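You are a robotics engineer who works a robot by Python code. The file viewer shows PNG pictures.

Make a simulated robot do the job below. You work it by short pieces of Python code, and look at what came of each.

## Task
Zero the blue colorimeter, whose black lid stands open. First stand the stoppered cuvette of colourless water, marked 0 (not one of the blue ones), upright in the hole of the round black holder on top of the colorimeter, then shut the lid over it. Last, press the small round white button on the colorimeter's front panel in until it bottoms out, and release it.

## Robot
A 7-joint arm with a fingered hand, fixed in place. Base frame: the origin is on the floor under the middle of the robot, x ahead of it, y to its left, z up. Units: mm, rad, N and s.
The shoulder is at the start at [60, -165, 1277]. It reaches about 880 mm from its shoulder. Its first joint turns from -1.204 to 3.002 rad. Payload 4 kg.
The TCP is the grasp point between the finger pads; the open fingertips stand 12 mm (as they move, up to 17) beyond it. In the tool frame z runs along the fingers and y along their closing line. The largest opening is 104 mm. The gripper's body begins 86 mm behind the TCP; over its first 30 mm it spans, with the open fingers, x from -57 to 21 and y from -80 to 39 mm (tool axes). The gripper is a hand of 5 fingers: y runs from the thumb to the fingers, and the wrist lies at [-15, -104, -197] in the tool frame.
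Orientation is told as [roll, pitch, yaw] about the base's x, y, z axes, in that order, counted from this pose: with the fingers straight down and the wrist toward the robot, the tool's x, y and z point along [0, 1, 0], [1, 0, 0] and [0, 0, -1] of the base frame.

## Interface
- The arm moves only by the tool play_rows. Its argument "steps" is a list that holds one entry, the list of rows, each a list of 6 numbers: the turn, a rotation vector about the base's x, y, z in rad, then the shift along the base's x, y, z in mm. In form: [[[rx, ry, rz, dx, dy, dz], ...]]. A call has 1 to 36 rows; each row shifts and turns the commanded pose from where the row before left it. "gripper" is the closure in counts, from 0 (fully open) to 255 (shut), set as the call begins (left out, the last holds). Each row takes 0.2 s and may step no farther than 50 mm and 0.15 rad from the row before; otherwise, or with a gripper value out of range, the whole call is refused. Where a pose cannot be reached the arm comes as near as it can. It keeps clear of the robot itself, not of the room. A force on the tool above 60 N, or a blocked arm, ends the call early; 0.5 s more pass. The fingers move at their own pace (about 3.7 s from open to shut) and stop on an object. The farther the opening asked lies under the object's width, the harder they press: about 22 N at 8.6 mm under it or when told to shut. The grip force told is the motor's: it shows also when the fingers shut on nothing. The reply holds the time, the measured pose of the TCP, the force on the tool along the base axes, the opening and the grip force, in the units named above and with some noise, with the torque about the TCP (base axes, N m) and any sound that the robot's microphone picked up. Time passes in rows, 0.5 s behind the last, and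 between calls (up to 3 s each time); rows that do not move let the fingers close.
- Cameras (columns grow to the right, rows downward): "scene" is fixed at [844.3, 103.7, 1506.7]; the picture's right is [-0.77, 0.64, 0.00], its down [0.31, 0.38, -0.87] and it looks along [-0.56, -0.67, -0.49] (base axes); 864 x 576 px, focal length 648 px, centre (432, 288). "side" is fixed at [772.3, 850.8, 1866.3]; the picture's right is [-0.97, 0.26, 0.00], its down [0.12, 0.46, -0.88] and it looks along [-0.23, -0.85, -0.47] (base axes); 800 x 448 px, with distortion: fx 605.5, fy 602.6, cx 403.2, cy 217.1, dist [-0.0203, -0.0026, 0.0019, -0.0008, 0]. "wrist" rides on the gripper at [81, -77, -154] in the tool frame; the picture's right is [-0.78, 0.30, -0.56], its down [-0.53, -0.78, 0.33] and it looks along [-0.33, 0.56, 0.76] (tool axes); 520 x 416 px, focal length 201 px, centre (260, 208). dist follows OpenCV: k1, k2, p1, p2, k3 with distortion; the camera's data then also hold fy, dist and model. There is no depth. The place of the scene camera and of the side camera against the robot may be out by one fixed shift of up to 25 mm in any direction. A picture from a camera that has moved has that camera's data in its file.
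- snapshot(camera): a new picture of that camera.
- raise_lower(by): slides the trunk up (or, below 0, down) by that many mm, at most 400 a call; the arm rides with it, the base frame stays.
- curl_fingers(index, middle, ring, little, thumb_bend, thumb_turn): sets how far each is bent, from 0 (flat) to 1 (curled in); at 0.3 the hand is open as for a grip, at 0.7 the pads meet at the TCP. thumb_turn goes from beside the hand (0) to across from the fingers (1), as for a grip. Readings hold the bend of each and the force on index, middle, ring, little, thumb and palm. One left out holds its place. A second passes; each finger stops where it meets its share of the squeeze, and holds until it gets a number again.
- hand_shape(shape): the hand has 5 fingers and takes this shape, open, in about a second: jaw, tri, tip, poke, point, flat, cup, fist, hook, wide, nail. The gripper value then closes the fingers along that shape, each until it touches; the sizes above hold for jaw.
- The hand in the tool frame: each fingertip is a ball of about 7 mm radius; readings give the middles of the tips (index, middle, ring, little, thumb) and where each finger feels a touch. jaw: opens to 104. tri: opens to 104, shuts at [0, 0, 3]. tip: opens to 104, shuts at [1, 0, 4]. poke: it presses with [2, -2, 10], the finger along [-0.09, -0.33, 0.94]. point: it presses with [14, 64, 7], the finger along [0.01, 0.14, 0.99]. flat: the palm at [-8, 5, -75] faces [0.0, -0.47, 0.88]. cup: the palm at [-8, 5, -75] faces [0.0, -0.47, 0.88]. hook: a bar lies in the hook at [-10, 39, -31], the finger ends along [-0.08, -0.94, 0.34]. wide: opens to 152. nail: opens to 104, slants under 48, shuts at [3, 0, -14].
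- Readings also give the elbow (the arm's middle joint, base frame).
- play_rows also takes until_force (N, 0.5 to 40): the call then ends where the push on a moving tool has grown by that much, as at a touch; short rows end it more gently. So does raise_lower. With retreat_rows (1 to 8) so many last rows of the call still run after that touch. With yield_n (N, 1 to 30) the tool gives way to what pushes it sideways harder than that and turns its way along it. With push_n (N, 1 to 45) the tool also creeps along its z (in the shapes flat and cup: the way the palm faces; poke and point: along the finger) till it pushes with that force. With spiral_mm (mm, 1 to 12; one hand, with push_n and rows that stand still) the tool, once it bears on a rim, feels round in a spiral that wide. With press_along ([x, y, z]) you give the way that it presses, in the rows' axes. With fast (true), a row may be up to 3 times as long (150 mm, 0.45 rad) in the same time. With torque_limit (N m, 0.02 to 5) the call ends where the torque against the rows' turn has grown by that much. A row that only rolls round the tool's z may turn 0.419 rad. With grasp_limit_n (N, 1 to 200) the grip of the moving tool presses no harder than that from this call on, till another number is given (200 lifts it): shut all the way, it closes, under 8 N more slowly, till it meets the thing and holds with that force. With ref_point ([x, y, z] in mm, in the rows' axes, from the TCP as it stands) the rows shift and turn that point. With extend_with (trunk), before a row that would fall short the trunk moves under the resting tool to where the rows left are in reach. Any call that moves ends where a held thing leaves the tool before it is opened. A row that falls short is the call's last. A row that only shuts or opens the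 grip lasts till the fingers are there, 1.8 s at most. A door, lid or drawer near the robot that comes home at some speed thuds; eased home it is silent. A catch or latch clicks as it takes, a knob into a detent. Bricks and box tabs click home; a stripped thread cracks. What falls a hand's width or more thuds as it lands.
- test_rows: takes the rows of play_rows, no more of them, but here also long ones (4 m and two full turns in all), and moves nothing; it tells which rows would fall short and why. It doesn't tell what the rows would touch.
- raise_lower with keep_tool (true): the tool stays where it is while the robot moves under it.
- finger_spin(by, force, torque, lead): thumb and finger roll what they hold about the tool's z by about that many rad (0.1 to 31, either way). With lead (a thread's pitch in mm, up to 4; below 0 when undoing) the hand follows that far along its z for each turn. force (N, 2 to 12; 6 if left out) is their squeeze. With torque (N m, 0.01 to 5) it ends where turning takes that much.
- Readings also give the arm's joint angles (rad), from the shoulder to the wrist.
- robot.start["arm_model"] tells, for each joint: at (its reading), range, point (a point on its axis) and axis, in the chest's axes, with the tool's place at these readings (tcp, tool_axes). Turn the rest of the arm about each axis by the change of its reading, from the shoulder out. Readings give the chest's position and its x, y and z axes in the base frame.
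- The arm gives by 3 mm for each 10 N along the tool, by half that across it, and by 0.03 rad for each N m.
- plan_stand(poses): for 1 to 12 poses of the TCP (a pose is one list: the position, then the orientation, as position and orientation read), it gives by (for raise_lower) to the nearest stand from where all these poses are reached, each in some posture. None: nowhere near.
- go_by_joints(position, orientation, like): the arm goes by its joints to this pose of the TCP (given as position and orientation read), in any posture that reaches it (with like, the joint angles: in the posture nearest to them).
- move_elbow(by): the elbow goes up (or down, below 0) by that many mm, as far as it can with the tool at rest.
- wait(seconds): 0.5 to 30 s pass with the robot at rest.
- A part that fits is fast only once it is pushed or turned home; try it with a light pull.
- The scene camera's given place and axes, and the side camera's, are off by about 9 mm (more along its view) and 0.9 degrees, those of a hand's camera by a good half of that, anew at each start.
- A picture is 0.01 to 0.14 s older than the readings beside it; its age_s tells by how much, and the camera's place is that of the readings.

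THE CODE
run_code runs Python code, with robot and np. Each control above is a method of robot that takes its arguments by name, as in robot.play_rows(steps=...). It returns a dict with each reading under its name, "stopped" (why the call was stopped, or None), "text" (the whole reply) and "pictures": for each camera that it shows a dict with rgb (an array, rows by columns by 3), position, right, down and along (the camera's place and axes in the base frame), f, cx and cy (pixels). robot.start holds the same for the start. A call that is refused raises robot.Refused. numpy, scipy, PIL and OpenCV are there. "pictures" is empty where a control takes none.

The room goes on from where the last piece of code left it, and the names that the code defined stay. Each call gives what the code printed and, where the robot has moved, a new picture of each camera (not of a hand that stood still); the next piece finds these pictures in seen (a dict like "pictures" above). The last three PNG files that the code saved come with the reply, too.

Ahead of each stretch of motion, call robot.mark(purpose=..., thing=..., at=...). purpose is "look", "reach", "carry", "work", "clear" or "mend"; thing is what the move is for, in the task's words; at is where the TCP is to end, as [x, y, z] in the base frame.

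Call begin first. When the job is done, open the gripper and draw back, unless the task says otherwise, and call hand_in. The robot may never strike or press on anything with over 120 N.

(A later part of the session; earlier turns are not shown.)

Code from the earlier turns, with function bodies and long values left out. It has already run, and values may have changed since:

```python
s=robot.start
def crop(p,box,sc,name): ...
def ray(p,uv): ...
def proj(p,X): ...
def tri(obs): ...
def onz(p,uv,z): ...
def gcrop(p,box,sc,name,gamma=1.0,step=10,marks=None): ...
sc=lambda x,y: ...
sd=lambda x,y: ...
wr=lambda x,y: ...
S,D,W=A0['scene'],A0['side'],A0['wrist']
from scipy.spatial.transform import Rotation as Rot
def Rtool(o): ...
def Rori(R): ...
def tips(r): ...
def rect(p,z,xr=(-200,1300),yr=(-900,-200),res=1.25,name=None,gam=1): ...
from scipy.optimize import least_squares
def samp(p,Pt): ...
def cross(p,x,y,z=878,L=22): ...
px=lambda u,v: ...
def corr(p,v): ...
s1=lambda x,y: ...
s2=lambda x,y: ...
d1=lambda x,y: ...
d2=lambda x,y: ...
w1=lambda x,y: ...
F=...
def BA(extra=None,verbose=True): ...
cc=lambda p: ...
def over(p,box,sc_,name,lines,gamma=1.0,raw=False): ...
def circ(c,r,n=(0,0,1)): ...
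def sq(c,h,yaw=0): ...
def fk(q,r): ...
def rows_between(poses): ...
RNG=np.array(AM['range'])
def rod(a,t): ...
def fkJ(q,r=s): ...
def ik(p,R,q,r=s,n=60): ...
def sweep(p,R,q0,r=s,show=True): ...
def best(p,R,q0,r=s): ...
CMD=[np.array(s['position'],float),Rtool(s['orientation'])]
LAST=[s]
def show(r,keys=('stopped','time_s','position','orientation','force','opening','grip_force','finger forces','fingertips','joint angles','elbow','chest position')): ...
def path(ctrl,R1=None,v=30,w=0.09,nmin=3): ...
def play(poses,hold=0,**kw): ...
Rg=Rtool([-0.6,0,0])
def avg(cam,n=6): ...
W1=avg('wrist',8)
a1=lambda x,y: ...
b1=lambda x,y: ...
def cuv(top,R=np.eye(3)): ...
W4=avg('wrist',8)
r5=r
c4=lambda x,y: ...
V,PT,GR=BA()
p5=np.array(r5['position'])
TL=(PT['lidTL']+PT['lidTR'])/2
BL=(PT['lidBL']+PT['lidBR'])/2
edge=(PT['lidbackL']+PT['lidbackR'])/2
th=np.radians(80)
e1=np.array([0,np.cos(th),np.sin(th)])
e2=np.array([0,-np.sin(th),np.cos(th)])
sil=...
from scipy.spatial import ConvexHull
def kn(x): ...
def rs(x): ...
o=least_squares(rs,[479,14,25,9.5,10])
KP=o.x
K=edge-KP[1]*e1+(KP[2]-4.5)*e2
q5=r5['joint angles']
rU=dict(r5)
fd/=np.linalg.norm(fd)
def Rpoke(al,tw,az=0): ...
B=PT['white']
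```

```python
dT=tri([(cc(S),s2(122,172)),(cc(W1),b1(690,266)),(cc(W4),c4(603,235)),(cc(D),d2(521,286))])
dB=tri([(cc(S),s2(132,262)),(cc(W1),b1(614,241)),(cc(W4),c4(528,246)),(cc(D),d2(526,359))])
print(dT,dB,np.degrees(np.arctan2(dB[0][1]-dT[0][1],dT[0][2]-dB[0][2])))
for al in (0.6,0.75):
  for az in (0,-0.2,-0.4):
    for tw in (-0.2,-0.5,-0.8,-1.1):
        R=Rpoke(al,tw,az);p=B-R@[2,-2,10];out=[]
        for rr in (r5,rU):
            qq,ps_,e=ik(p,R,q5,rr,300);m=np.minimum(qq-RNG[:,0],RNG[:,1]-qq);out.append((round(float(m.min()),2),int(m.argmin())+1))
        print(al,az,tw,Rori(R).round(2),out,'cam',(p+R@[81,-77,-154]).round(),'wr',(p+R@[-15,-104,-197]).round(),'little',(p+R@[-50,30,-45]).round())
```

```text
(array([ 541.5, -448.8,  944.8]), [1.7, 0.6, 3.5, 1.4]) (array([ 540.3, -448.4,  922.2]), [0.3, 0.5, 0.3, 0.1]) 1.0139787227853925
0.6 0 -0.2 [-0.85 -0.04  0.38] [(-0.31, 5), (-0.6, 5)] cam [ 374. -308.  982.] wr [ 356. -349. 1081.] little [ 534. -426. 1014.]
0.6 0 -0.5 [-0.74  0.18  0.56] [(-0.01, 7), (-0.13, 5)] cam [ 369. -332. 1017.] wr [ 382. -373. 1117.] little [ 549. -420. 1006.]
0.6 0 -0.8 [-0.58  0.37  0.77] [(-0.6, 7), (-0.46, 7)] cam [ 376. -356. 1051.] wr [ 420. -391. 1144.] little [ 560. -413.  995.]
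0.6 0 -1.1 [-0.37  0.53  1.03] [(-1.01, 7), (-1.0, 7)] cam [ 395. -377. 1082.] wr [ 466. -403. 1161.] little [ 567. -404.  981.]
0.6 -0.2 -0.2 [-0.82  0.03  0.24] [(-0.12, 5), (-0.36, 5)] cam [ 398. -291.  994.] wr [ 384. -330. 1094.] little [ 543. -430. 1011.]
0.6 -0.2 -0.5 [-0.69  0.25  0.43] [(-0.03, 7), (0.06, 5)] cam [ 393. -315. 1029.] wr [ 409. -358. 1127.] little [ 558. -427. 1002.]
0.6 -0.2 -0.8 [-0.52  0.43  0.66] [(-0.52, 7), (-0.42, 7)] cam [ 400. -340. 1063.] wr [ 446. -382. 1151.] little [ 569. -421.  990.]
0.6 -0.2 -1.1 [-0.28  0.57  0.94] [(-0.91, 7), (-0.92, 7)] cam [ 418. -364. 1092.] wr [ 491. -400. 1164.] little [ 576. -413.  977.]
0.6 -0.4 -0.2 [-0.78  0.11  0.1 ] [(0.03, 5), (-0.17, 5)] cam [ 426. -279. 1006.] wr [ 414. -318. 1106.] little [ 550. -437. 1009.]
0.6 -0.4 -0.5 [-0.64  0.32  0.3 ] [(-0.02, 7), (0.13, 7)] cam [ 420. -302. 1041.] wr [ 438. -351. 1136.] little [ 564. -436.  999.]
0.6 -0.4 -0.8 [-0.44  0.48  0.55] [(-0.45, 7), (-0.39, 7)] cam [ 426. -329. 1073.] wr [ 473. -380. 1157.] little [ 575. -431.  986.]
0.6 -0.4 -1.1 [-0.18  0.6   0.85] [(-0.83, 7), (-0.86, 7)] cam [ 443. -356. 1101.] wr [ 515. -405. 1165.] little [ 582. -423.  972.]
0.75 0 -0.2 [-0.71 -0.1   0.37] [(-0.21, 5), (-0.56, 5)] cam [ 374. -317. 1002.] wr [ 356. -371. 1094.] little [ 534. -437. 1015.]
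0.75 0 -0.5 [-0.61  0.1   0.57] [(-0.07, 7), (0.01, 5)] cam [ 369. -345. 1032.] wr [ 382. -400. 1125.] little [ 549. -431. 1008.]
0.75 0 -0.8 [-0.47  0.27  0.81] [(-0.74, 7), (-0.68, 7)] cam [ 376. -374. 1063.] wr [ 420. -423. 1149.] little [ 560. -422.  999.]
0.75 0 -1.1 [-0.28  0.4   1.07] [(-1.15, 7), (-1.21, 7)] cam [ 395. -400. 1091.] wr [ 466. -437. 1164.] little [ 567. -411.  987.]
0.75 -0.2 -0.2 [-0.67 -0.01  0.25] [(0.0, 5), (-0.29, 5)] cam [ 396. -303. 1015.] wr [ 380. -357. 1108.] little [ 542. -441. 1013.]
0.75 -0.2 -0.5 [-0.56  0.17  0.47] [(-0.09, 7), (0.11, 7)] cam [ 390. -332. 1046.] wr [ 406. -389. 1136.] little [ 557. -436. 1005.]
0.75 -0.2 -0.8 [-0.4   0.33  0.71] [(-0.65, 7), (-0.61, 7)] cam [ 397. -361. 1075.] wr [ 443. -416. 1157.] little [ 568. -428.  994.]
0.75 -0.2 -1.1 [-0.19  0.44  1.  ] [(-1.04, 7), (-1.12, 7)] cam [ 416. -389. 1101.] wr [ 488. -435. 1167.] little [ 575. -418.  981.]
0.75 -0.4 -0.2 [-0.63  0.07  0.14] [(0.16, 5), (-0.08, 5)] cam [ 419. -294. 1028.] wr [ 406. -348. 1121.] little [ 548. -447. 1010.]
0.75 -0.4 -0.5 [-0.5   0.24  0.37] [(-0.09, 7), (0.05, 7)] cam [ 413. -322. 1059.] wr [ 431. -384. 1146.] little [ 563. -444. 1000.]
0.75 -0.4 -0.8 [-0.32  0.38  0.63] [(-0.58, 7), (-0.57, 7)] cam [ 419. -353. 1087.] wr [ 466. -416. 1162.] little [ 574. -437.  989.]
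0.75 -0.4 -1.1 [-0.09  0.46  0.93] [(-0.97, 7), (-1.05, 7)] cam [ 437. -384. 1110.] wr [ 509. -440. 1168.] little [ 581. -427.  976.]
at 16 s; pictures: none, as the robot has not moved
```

```python
def Rdir(f,al,tw,az=0):
    f=np.array(f,float);f/=np.linalg.norm(f)
    d=np.array([np.sin(az)*np.cos(al),-np.cos(az)*np.cos(al),-np.sin(al)]);Rb=Rtool([-(np.pi/2-al),0,0]);a=Rb@f
    v=np.cross(a,d);Ra=Rot.from_rotvec(v/np.linalg.norm(v)*np.arccos(a@d)).as_matrix()
    return Rot.from_rotvec(d*tw).as_matrix()@Ra@Rb
for al in (0.55,0.7):
  for az in (0.3,0,):
    for tw in (0.6,0.3,0,-0.3,-0.6):
        R=Rdir([0.01,0.14,0.99],al,tw,az);p=B-R@[14,64,7];out=[]
        for rr in (r5,rU):
            qq,ps_,e=ik(p,R,q5,rr,300);m=np.minimum(qq-RNG[:,0],RNG[:,1]-qq);b=best(p,R,q5,rr);out.append((round(float(m.min()),2),int(m.argmin())+1,round(float(b[0]),2)))
        print(al,az,tw,Rori(R).round(2),out,'cam',(p+R@[81,-77,-154]).round(),'wr',(p+R@[-15,-104,-197]).round(),'th',(p+R@[20,-20,-30]).round())
print()
for al,az,tw in [(0.6,0,-0.45),(0.7,0,-0.45),(0.7,-0.15,-0.4),(0.6,-0.2,-0.45),(0.7,-0.2,-0.45),(0.7,-0.3,-0.4)]:
        R=Rpoke(al,tw,az);p=B-R@[2,-2,10];out=[]
        for rr in (r5,rU):
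            qq,ps_,e=ik(p,R,q5,rr,300);m=np.minimum(qq-RNG[:,0],RNG[:,1]-qq);b=best(p,R,q5,rr);out.append((round(float(m.min()),2),int(m.argmin())+1,round(float(b[0]),2)))
        print(al,az,tw,Rori(R).round(2),out)
```

```text
0.55 0.3 0.6 [-0.81 -0.53 -0.28] [(-0.67, 5, -0.18), (-0.77, 5, -0.1)] cam [ 409. -244.  919.] wr [ 329. -257.  991.] th [ 439. -390.  913.]
0.55 0.3 0.3 [-0.94 -0.3  -0.07] [(-0.59, 5, -0.25), (-0.72, 5, -0.21)] cam [ 377. -263.  934.] wr [ 318. -281. 1024.] th [ 428. -403.  928.]
0.55 0.3 0 [-1.01 -0.06  0.1 ] [(-0.45, 5, -0.3), (-0.62, 5, -0.29)] cam [ 352. -286.  957.] wr [ 320. -303. 1059.] th [ 423. -417.  946.]
0.55 0.3 -0.3 [-1.05  0.19  0.25] [(-0.23, 5, -0.19), (-0.46, 5, -0.28)] cam [ 337. -309.  986.] wr [ 334. -321. 1094.] th [ 424. -429.  966.]
0.55 0.3 -0.6 [-1.04  0.45  0.41] [(-0.11, 7, 0.05), (-0.22, 5, -0.16)] cam [ 334. -332. 1020.] wr [ 358. -334. 1126.] th [ 432. -439.  986.]
0.55 0 0.6 [-0.89 -0.42 -0.47] [(-0.49, 5, 0.08), (-0.56, 5, 0.1)] cam [ 453. -227.  926.] wr [ 382. -221. 1008.] th [ 450. -376.  920.]
0.55 0 0.3 [-0.98 -0.18 -0.28] [(-0.38, 5, 0.03), (-0.48, 5, 0.05)] cam [ 419. -238.  945.] wr [ 371. -243. 1042.] th [ 438. -387.  937.]
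0.55 0 0 [-1.04  0.07 -0.12] [(-0.22, 5, 0.04), (-0.36, 5, 0.03)] cam [ 393. -255.  972.] wr [ 373. -265. 1078.] th [ 432. -398.  957.]
0.55 0 -0.3 [-1.05  0.33  0.04] [(-0.02, 5, 0.15), (-0.19, 5, 0.05)] cam [ 378. -275. 1004.] wr [ 387. -285. 1112.] th [ 434. -411.  977.]
0.55 0 -0.6 [-1.01  0.58  0.21] [(-0.17, 7, 0.13), (-0.01, 7, 0.18)] cam [ 375. -296. 1038.] wr [ 412. -303. 1140.] th [ 442. -422.  995.]
0.7 0.3 0.6 [-0.65 -0.47 -0.38] [(-0.51, 5, -0.15), (-0.64, 5, -0.1)] cam [ 413. -241.  951.] wr [ 334. -263. 1022.] th [ 440. -385.  922.]
0.7 0.3 0.3 [-0.78 -0.27 -0.14] [(-0.43, 5, -0.22), (-0.6, 5, -0.22)] cam [ 381. -262.  963.] wr [ 323. -292. 1051.] th [ 429. -401.  936.]
0.7 0.3 0 [-0.86 -0.06  0.07] [(-0.29, 5, -0.23), (-0.51, 5, -0.28)] cam [ 356. -287.  983.] wr [ 325. -319. 1082.] th [ 423. -417.  952.]
0.7 0.3 -0.3 [-0.89  0.17  0.26] [(-0.07, 5, -0.07), (-0.33, 5, -0.27)] cam [ 341. -315. 1009.] wr [ 339. -343. 1114.] th [ 425. -432.  970.]
0.7 0.3 -0.6 [-0.88  0.4   0.46] [(-0.13, 7, 0.0), (-0.06, 5, -0.06)] cam [ 338. -342. 1039.] wr [ 364. -361. 1143.] th [ 433. -445.  987.]
0.7 0 0.6 [-0.74 -0.34 -0.52] [(-0.34, 5, 0.11), (-0.44, 5, 0.1)] cam [ 453. -227.  958.] wr [ 382. -234. 1040.] th [ 450. -374.  930.]
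0.7 0 0.3 [-0.84 -0.13 -0.3 ] [(-0.23, 5, 0.06), (-0.37, 5, 0.05)] cam [ 419. -242.  975.] wr [ 371. -261. 1071.] th [ 438. -387.  946.]
0.7 0 0 [-0.89  0.09 -0.11] [(-0.07, 5, 0.09), (-0.24, 5, 0.03)] cam [ 393. -262.  999.] wr [ 373. -288. 1103.] th [ 432. -402.  963.]
0.7 0 -0.3 [-0.89  0.32  0.09] [(0.13, 5, 0.22), (-0.06, 5, 0.08)] cam [ 378. -286. 1028.] wr [ 387. -313. 1133.] th [ 434. -417.  981.]
0.7 0 -0.6 [-0.84  0.54  0.3 ] [(-0.2, 7, 0.06), (-0.04, 7, 0.24)] cam [ 375. -313. 1059.] wr [ 412. -335. 1159.] th [ 442. -431.  998.]

0.6 0 -0.45 [-0.76  0.14  0.53] [(0.1, 7, 0.1), (-0.23, 5, -0.12)]
0.7 0 -0.45 [-0.68  0.09  0.54] [(0.08, 7, 0.18), (-0.16, 5, -0.03)]
0.7 -0.15 -0.4 [-0.66  0.12  0.41] [(0.14, 7, 0.22), (-0.07, 5, -0.01)]
0.6 -0.2 -0.45 [-0.72  0.21  0.39] [(0.06, 7, 0.23), (-0.02, 5, -0.02)]
0.7 -0.2 -0.45 [-0.62  0.17  0.42] [(0.03, 7, 0.24), (0.07, 5, 0.09)]
0.7 -0.3 -0.4 [-0.62  0.17  0.33] [(0.11, 7, 0.33), (0.08, 5, 0.08)]
at 16 s; pictures: none, as the robot has not moved
```

```python
robot.mark(purpose='clear',thing='cuvette marked 0 in the holder',at=[481.0,-538.6,1149.0])
r=robot.play_rows(steps=[[[0.]*6]],gripper=160);show(r,('stopped','position','force','opening','finger forces'))
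assert r['opening']>25
r=robot.raise_lower(by=120);LAST[0]=r;show(r);r6=r
S6=avg('scene',6);W6=avg('wrist',8)
over(S6,(295,290,375,390),11,'b.png',[],0.6)
over(W6,(230,270,330,370),10,'a.png',kn(KP),0.55);print(proj(cc(W6),K))
```

```text
stopped None
position [480.4, -538.7, 1028.7]
force [0.7, 1.0, 0.0]
opening 37.4
finger forces [0.1, 0.0, 0.0, 0.1, 0.0, 0.0]
  * mean force [-0.05, 0.07, 0.31]
  * joints allow a turn about the tool's z of [0.524, -0.175]
stopped None
time_s 20.1
position [480.9, -538.8, 1147.6]
orientation [-0.599, -0.002, 0.002]
force [0.3, -0.5, 0.4]
opening 37.7
grip_force 0.1
finger forces [0.0, 0.0, 0.0, 0.0, 0.0, 0.0]
fingertips [[-0.4, 26.7, 3.4], [-8.8, -3.0, -47.8], [-24.7, -7.1, -55.7], [-35.6, -8.3, -62.3], [0.6, -27.3, 2.9]]
joint angles [0.885, 1.604, -1.131, 1.883, -2.48, 0.937, -2.67]
elbow [74.5, -503.8, 1396.8]
chest position [1.2, -6.8, 1397.2]
[251.37957697 291.25804601]
at 20 s; pictures: scene, wrist, side, b.png, a.png
```

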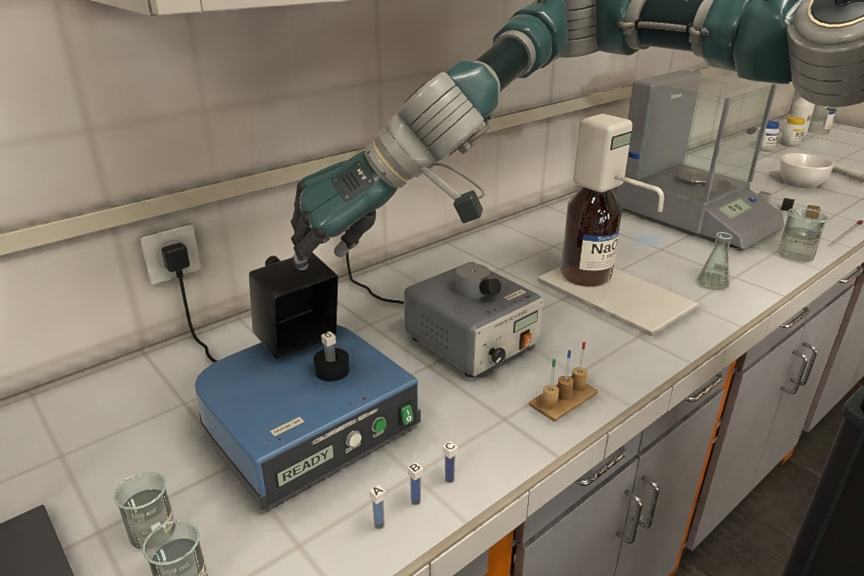

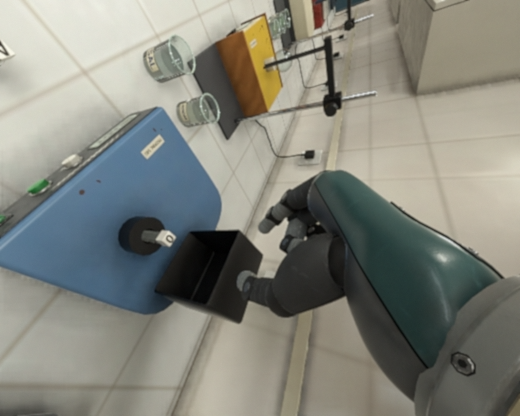

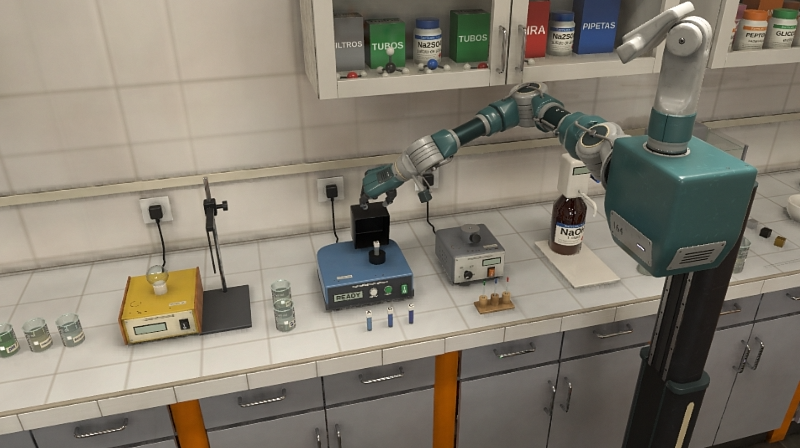

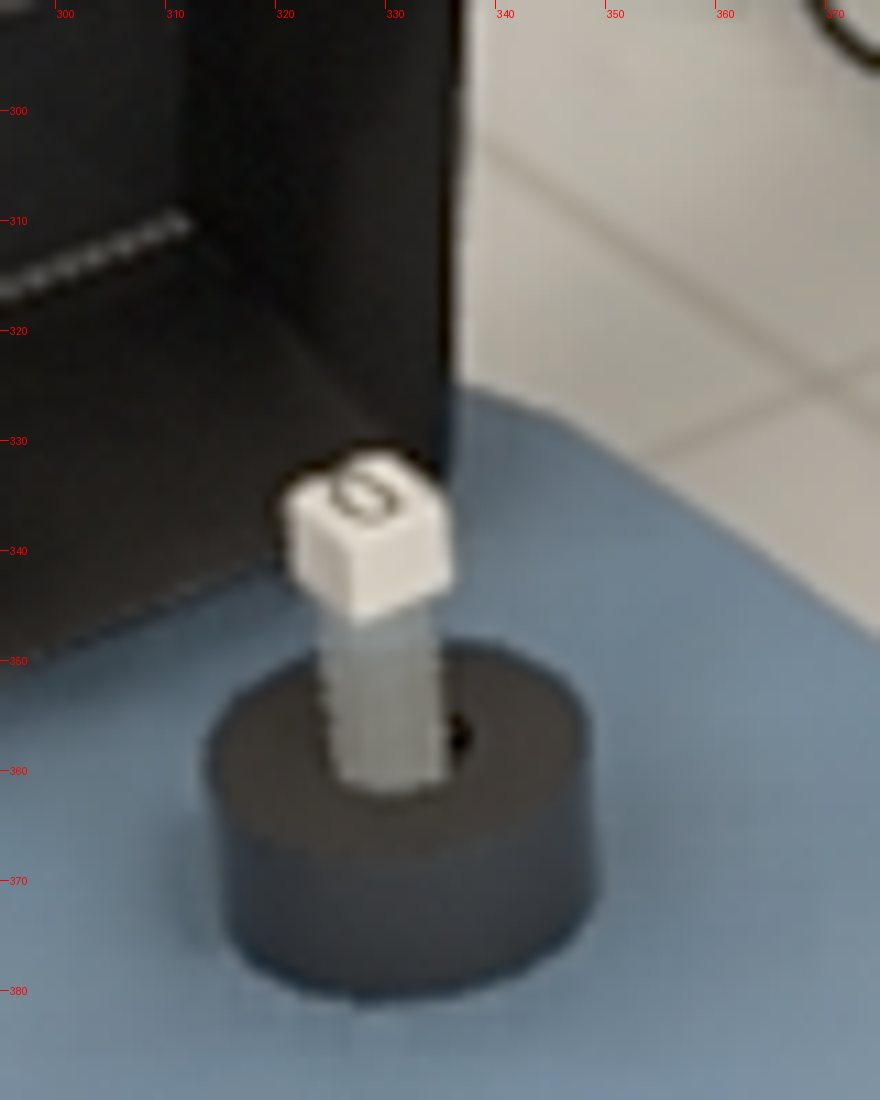

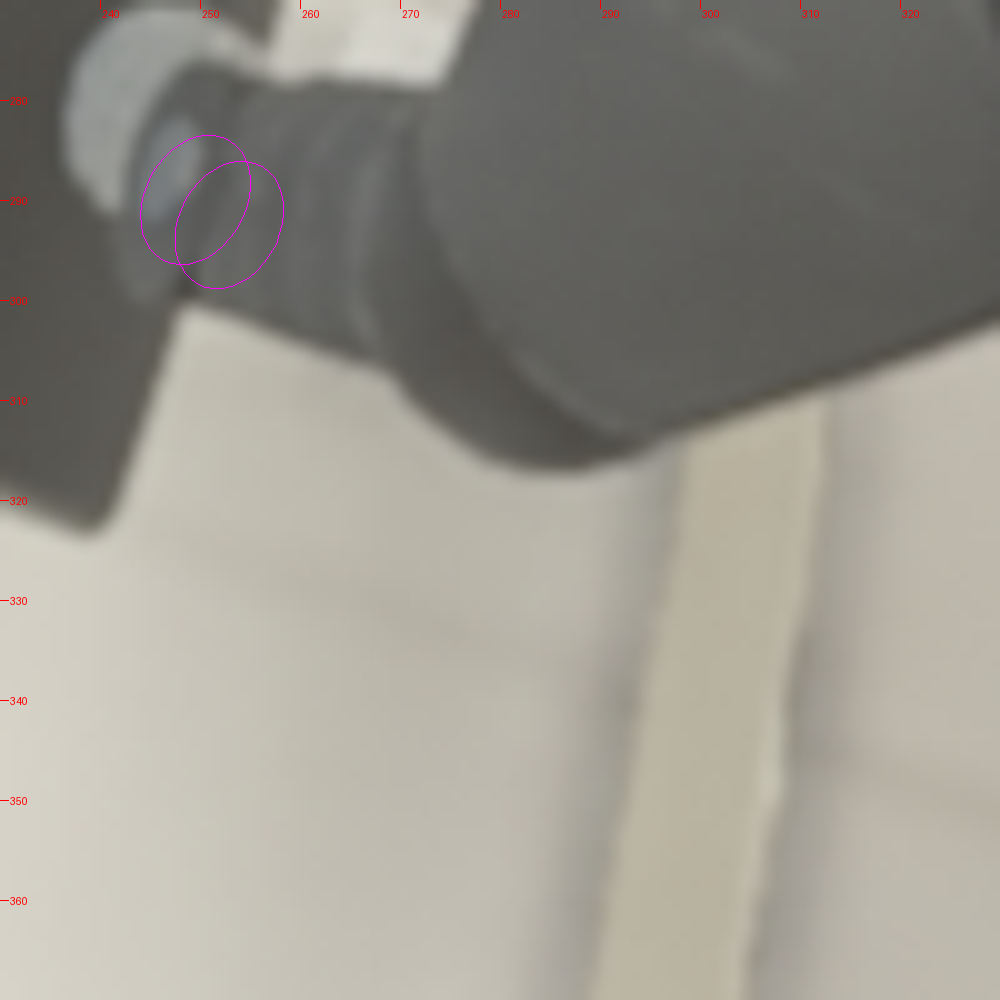

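```python
Rk=Rtool([-0.6,0,-0.1]);CMD[0]=np.array(r6['position'])
Pk=K-Rk@[0.3,-0.3,3.2]
robot.mark(purpose='reach',thing='knob of the black lid',at=[float(x) for x in Pk])
hov=np.array([479.3,-666,1122])
ps=path([[480,-640,1145],hov],Rk,v=28)
print(robot.test_rows(steps=[rows_between(ps)])['text'])
r=play(ps,hold=1);show(r);r7=r;T7=tips(r)
W7=avg('wrist',8);S7=avg('scene',6)
lidm=[[PT[k] for k in ('lidTL','lidTR','lidbackR','lidbackL','lidTL')]]
over(W7,(160,190,300,320),8,'a.png',kn(KP)+lidm,0.55);over(W7,(205,225,265,285),16,'b.png',[],0.5);
```

```text
every row is in reach
fingertips at the last pose, as now bent (base frame): [[505.0, -671.0, 1119.0], [477.0, -646.0, 1167.0], [473.0, -655.0, 1182.0], [471.0, -660.0, 1194.0], [452.0, -665.0, 1120.0]]
cmd [ 479.3 -666.  1122. ] [-0.6  0.  -0.1]
stopped None
time_s 22.1
position [477.7, -666.4, 1122.1]
orientation [-0.596, -0.004, -0.096]
force [0.3, 0.2, -0.5]
opening 37.7
grip_force 0.1
finger forces [0.0, 0.1, 0.0, 0.1, 0.0, 0.0]
fingertips [[-0.4, 26.7, 3.4], [-8.8, -3.0, -47.8], [-24.7, -7.1, -55.7], [-35.6, -8.3, -62.3], [0.6, -27.3, 2.9]]
joint angles [0.829, 1.573, -1.131, 1.489, -2.339, 0.695, -2.862]
elbow [80.5, -504.1, 1389.9]
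chest position [1.3, -6.6, 1396.8]
  * joints allow a turn about the tool's z of [0.698, 0.0]
at 22 s; pictures: scene, wrist, side, a.png, b.png
```

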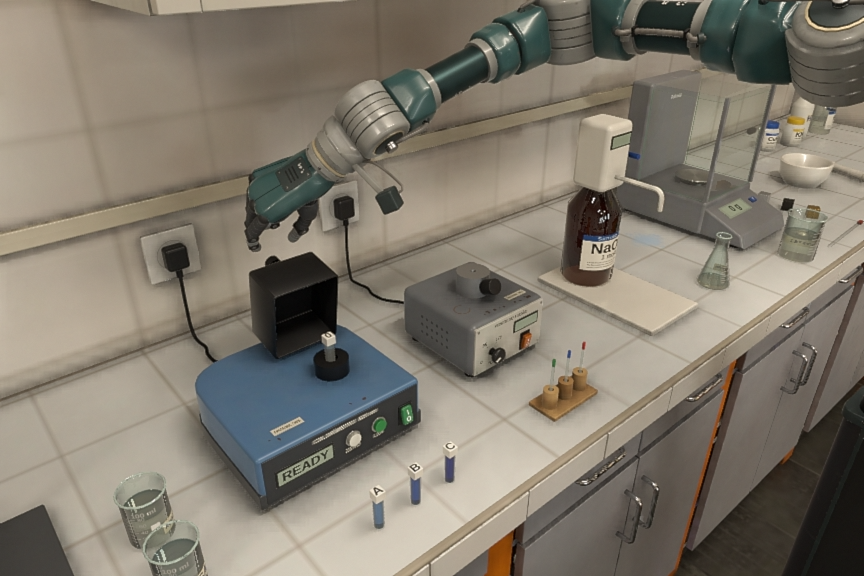

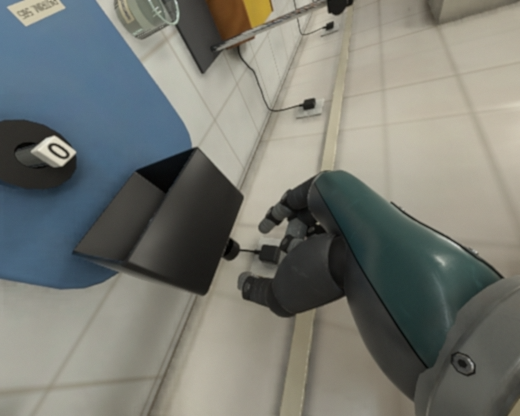

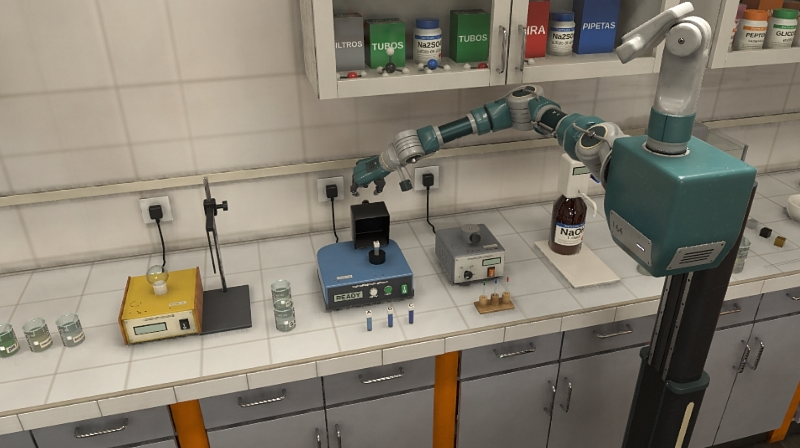

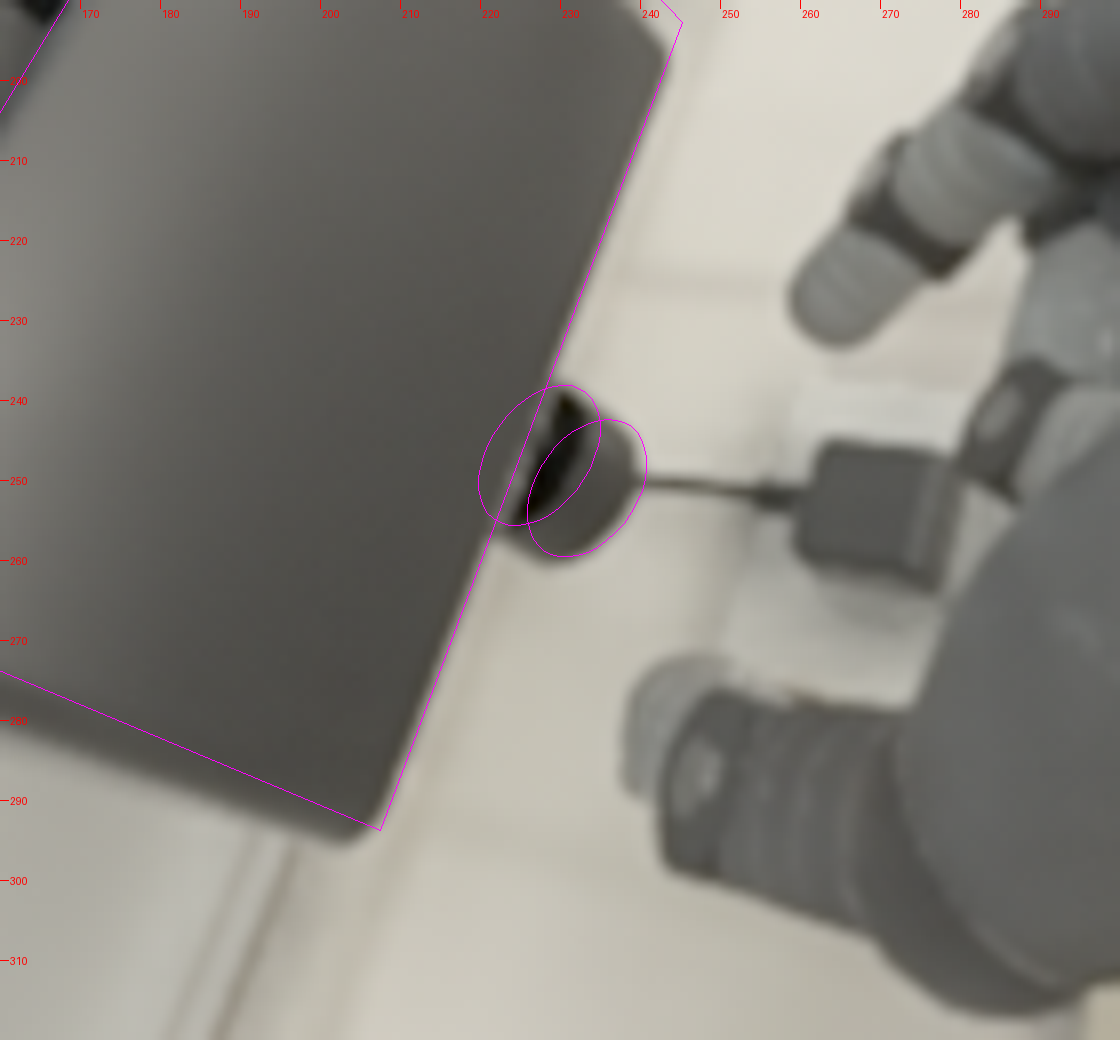

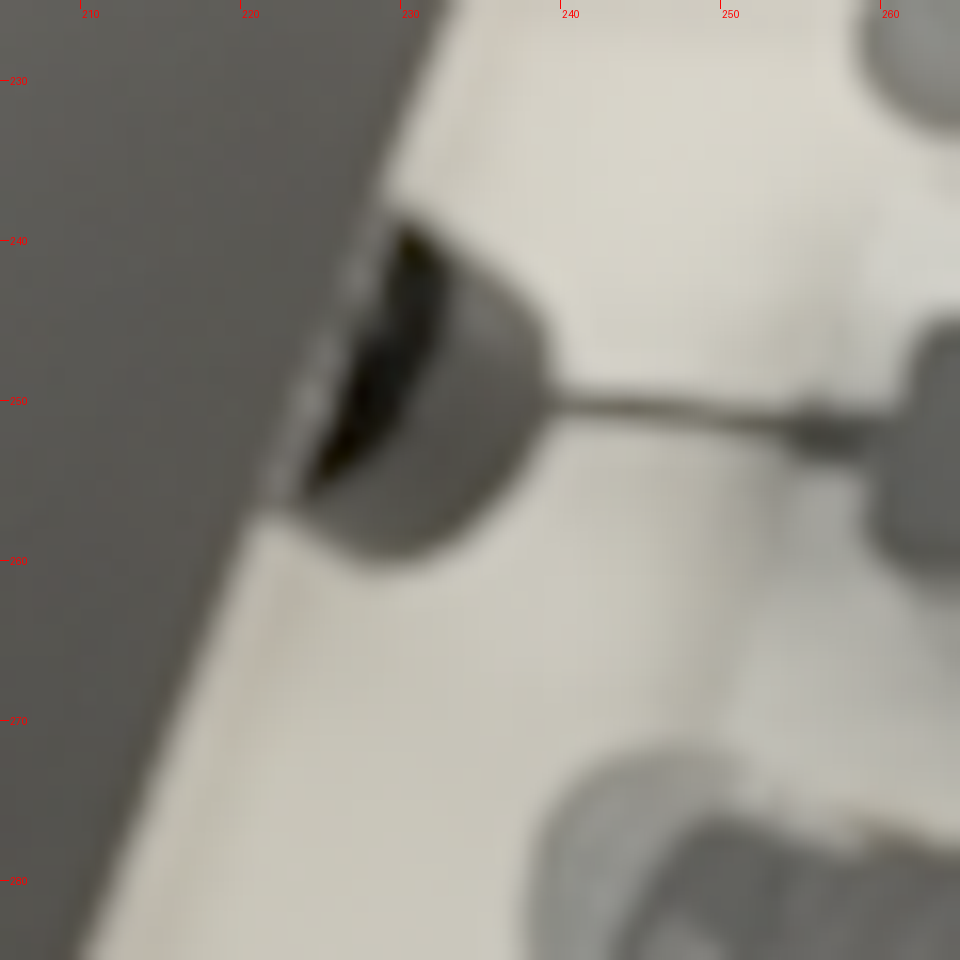

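```python
sil.append((W7,[(205+x/16,225+y/16) for x,y in [(420,215),(520,285),(552,350),(535,470),(470,540),(390,575),(320,552)]]))
inner=[(205+x/16,225+y/16) for x,y in [(450,290),(432,370),(385,450),(330,495)]]
def rs2(x):
    out=rs(x);E=ConvexHull(proj(cc(W7),kn(x)[1])).equations
    return out+[(E[:,:2]@u+E[:,2]).max()/0.4 for u in np.array(inner)]
o=least_squares(rs2,KP);print(o.x,o.cost,np.sqrt(np.diag(np.linalg.inv(o.jac.T@o.jac))));KP=o.x
K=edge-KP[1]*e1+(KP[2]-KP[4]/2)*e2;K[0]=KP[0];print(K)
lidm=[[PT[k] for k in ('lidTL','lidTR','lidbackR','lidbackL','lidTL','lidBL','lidBR','lidTR')]]
over(W7,(0,110,270,310),5,'a.png',kn(KP)+lidm+[circ(PT['hole'],23)],0.5);over(W7,(60,225,130,285),14,'b.png',[],0.45);over(S,(235,240,365,390),8,'c.png',kn(KP)+lidm,0.55);
```

```text
[478.06438139  20.8047731   31.24635013  10.14143205  11.61524069] 19.63988296707193 [0.15388499 0.40034815 0.42837297 0.1905116  0.38351687]
[ 478.06438139 -677.65901472 1081.36774234]
at 22 s; pictures: a.png, b.png, c.png
```

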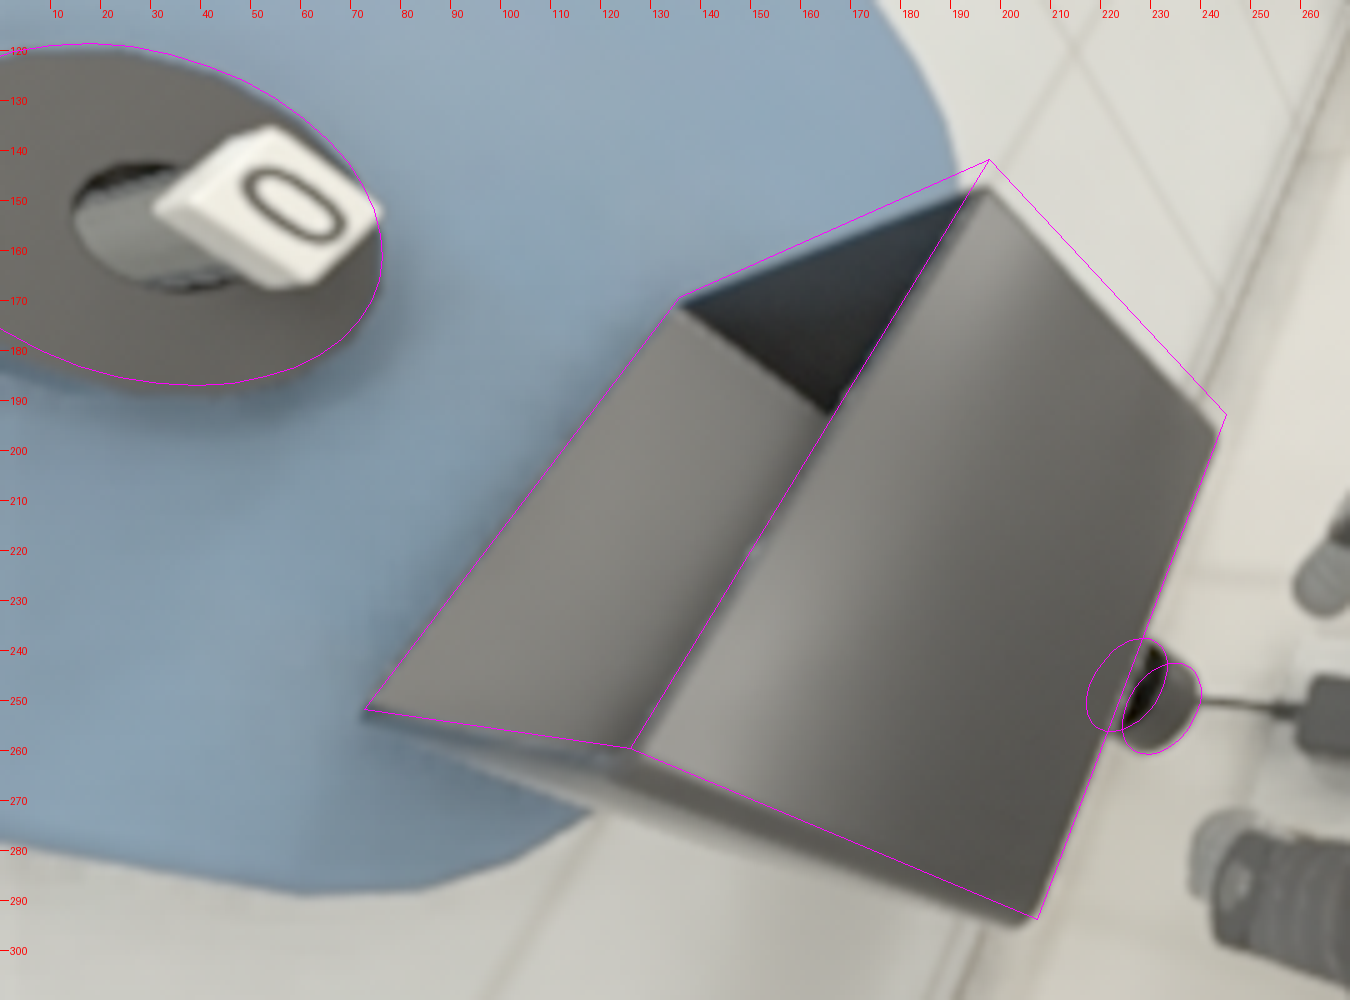

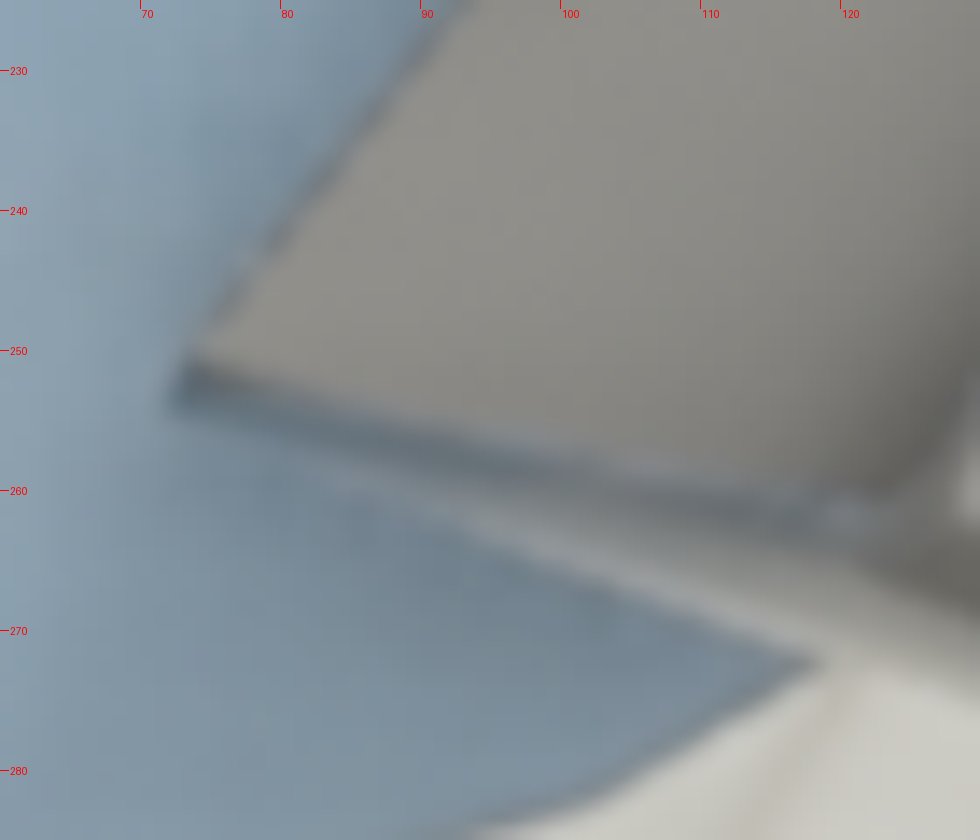

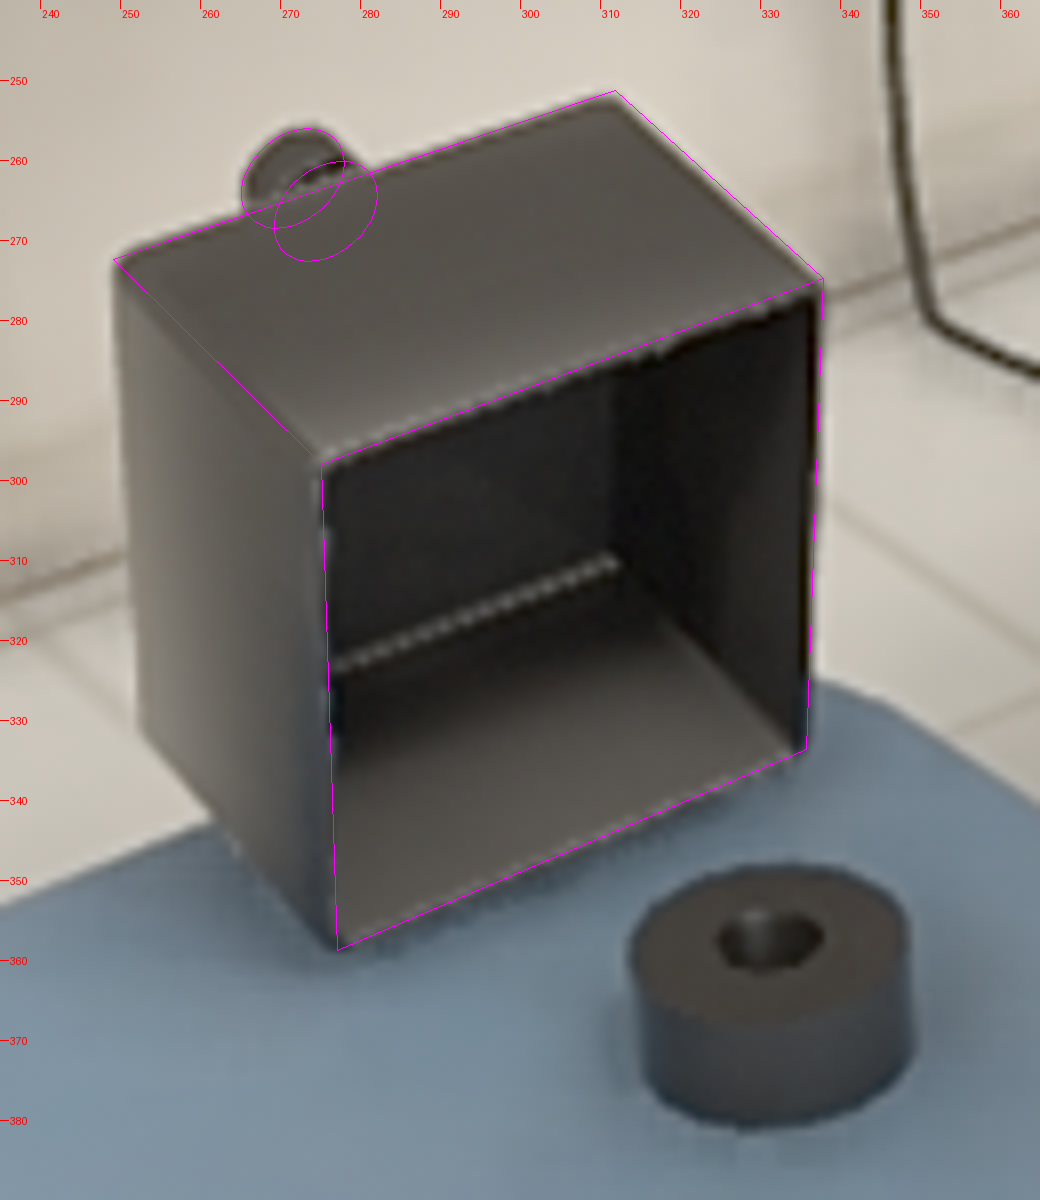

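```python
Rs=Rtool(s['orientation']);ps0=np.array(s['position'])
for nm,a,b,c in [('thIP',(544,188.5),(440.5,194.7),(243,312)),('thMid',(542.5,175),(438.3,189.5),(262,304)),('thMCP',(541,160),(436,183),(283,293))]:
    X,e=tri([(cc(S),a),(cc(D),b),(cc(W),c)]);print(nm,((X-ps0)@Rs).round(1),e)
for nm,a,b in [('ixDIP',(465.5,225.5),(394.5,204.5)),('ixPIP',(475,197),(398.5,194.8)),('ixMCP',(492,143),(405,174))]:
    X,e=tri([(cc(S),a),(cc(D),b)]);print(nm,((X-ps0)@Rs).round(1),e)
for o_ in ([-0.6,0,-0.1],[-0.55,0,-0.1],[-0.52,0,-0.13],[-0.55,0.1,-0.1],[-0.5,0,-0.15]):
    R=Rtool(o_);p=K-R@[0.3,-0.3,3.2];qq,ps_,e=ik(p,R,r7['joint angles'],r7,200)
    print(o_,qq.round(2),[(((edge+[dx,0,0])-p)@R).round(1) for dx in (-27,27)])
```

```text
thIP [  4.2 -51.7 -18.7] [1.5, 1.3, 1.9]
thMid [  3.5 -46.3 -33.1] [0.4, 0.6, 0.6]
thMCP [  4.3 -40.1 -49.8] [1.7, 0.9, 2.0]
ixDIP [  7.9  52.9 -12.2] [0.1, 0.1]
ixPIP [  9.2  44.2 -35.3] [0.4, 0.4]
ixMCP [ 10.6  29.6 -80.4] [1.9, 1.9]
[-0.6, 0, -0.1] [ 0.79  1.51 -1.17  1.38 -2.38  0.61 -2.83] [array([ 12.7, -28.6, -24.7]), array([ 17.1,  25.2, -27.8])]
[-0.55, 0, -0.1] [ 0.8   1.51 -1.16  1.35 -2.27  0.59 -2.9 ] [array([ 14. , -28.6, -24.1]), array([ 18.6,  25.2, -26.9])]
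[-0.52, 0, -0.13] [ 0.8   1.5  -1.16  1.34 -2.24  0.6  -2.91] [array([ 14.1, -29.3, -23.2]), array([ 20.2,  24.2, -26.7])]
[-0.55, 0.1, -0.1] [ 0.83  1.46 -1.13  1.3  -2.17  0.71 -3.08] [array([ 15.6, -30. , -21.6]), array([ 17.4,  23.4, -29. ])]
[-0.5, 0, -0.15] [ 0.81  1.5  -1.15  1.33 -2.21  0.61 -2.91] [array([ 14.1, -29.8, -22.7]), array([ 21.2,  23.6, -26.5])]
at 22 s; pictures: none, as the robot has not moved
```

```python
Rk=Rtool([-0.55,0,-0.09]);K=np.array([478.4,-677.7,1081.7])
Pk=K-Rk@[0.3+1.5,-0.3,3.2+0.3];CMD[0]=np.array(r7['position'])
robot.mark(purpose='reach',thing='knob of the black lid',at=[float(x) for x in Pk])
ps=path([Pk+[0,0,20],Pk],Rk,v=7)
print(robot.test_rows(steps=[rows_between(ps)])['text'])
r=play(ps,hold=1,gripper=170,until_force=4);show(r);r8=r;T8=tips(r);print(T8[[0,4]],T8[[0,4]].mean(0))
W8=avg('wrist',8);S8=avg('scene',6)
over(W8,(200,195,310,305),9,'a.png',kn(KP),0.55);over(S8,(235,225,325,305),11,'b.png',kn(KP),0.55);
```

```text
every row is in reach
fingertips at the last pose, as now bent (base frame): [[507.0, -681.0, 1083.0], [477.0, -659.0, 1132.0], [474.0, -669.0, 1146.0], [472.0, -674.0, 1158.0], [453.0, -676.0, 1084.0]]
cmd [ 478.7 -677.4 1085.6] [-0.55  0.   -0.09]
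stopped None
time_s 24.4
position [481.4, -677.1, 1085.9]
orientation [-0.552, -0.002, -0.088]
force [0.0, -0.8, -0.2]
opening 32.9
grip_force 0.1
finger forces [0.1, 0.0, 0.1, 0.0, 0.1, 0.1]
fingertips [[0.8, 25.5, 3.9], [-9.1, -4.0, -46.6], [-24.7, -7.1, -55.7], [-35.6, -8.3, -62.3], [0.5, -25.6, 3.3]]
joint angles [0.789, 1.524, -1.155, 1.377, -2.281, 0.585, -2.901]
elbow [91.8, -505.1, 1381.0]
chest position [1.4, -6.6, 1396.8]
  * joints allow a turn about the tool's z of [2.618, 0.0]
[[ 506.68885629 -680.70042389 1082.21073243]
 [ 455.79056054 -676.15035458 1082.776735  ]] [ 481.23970842 -678.42538923 1082.49373372]
at 24 s; pictures: scene, wrist, side, a.png, b.png
```

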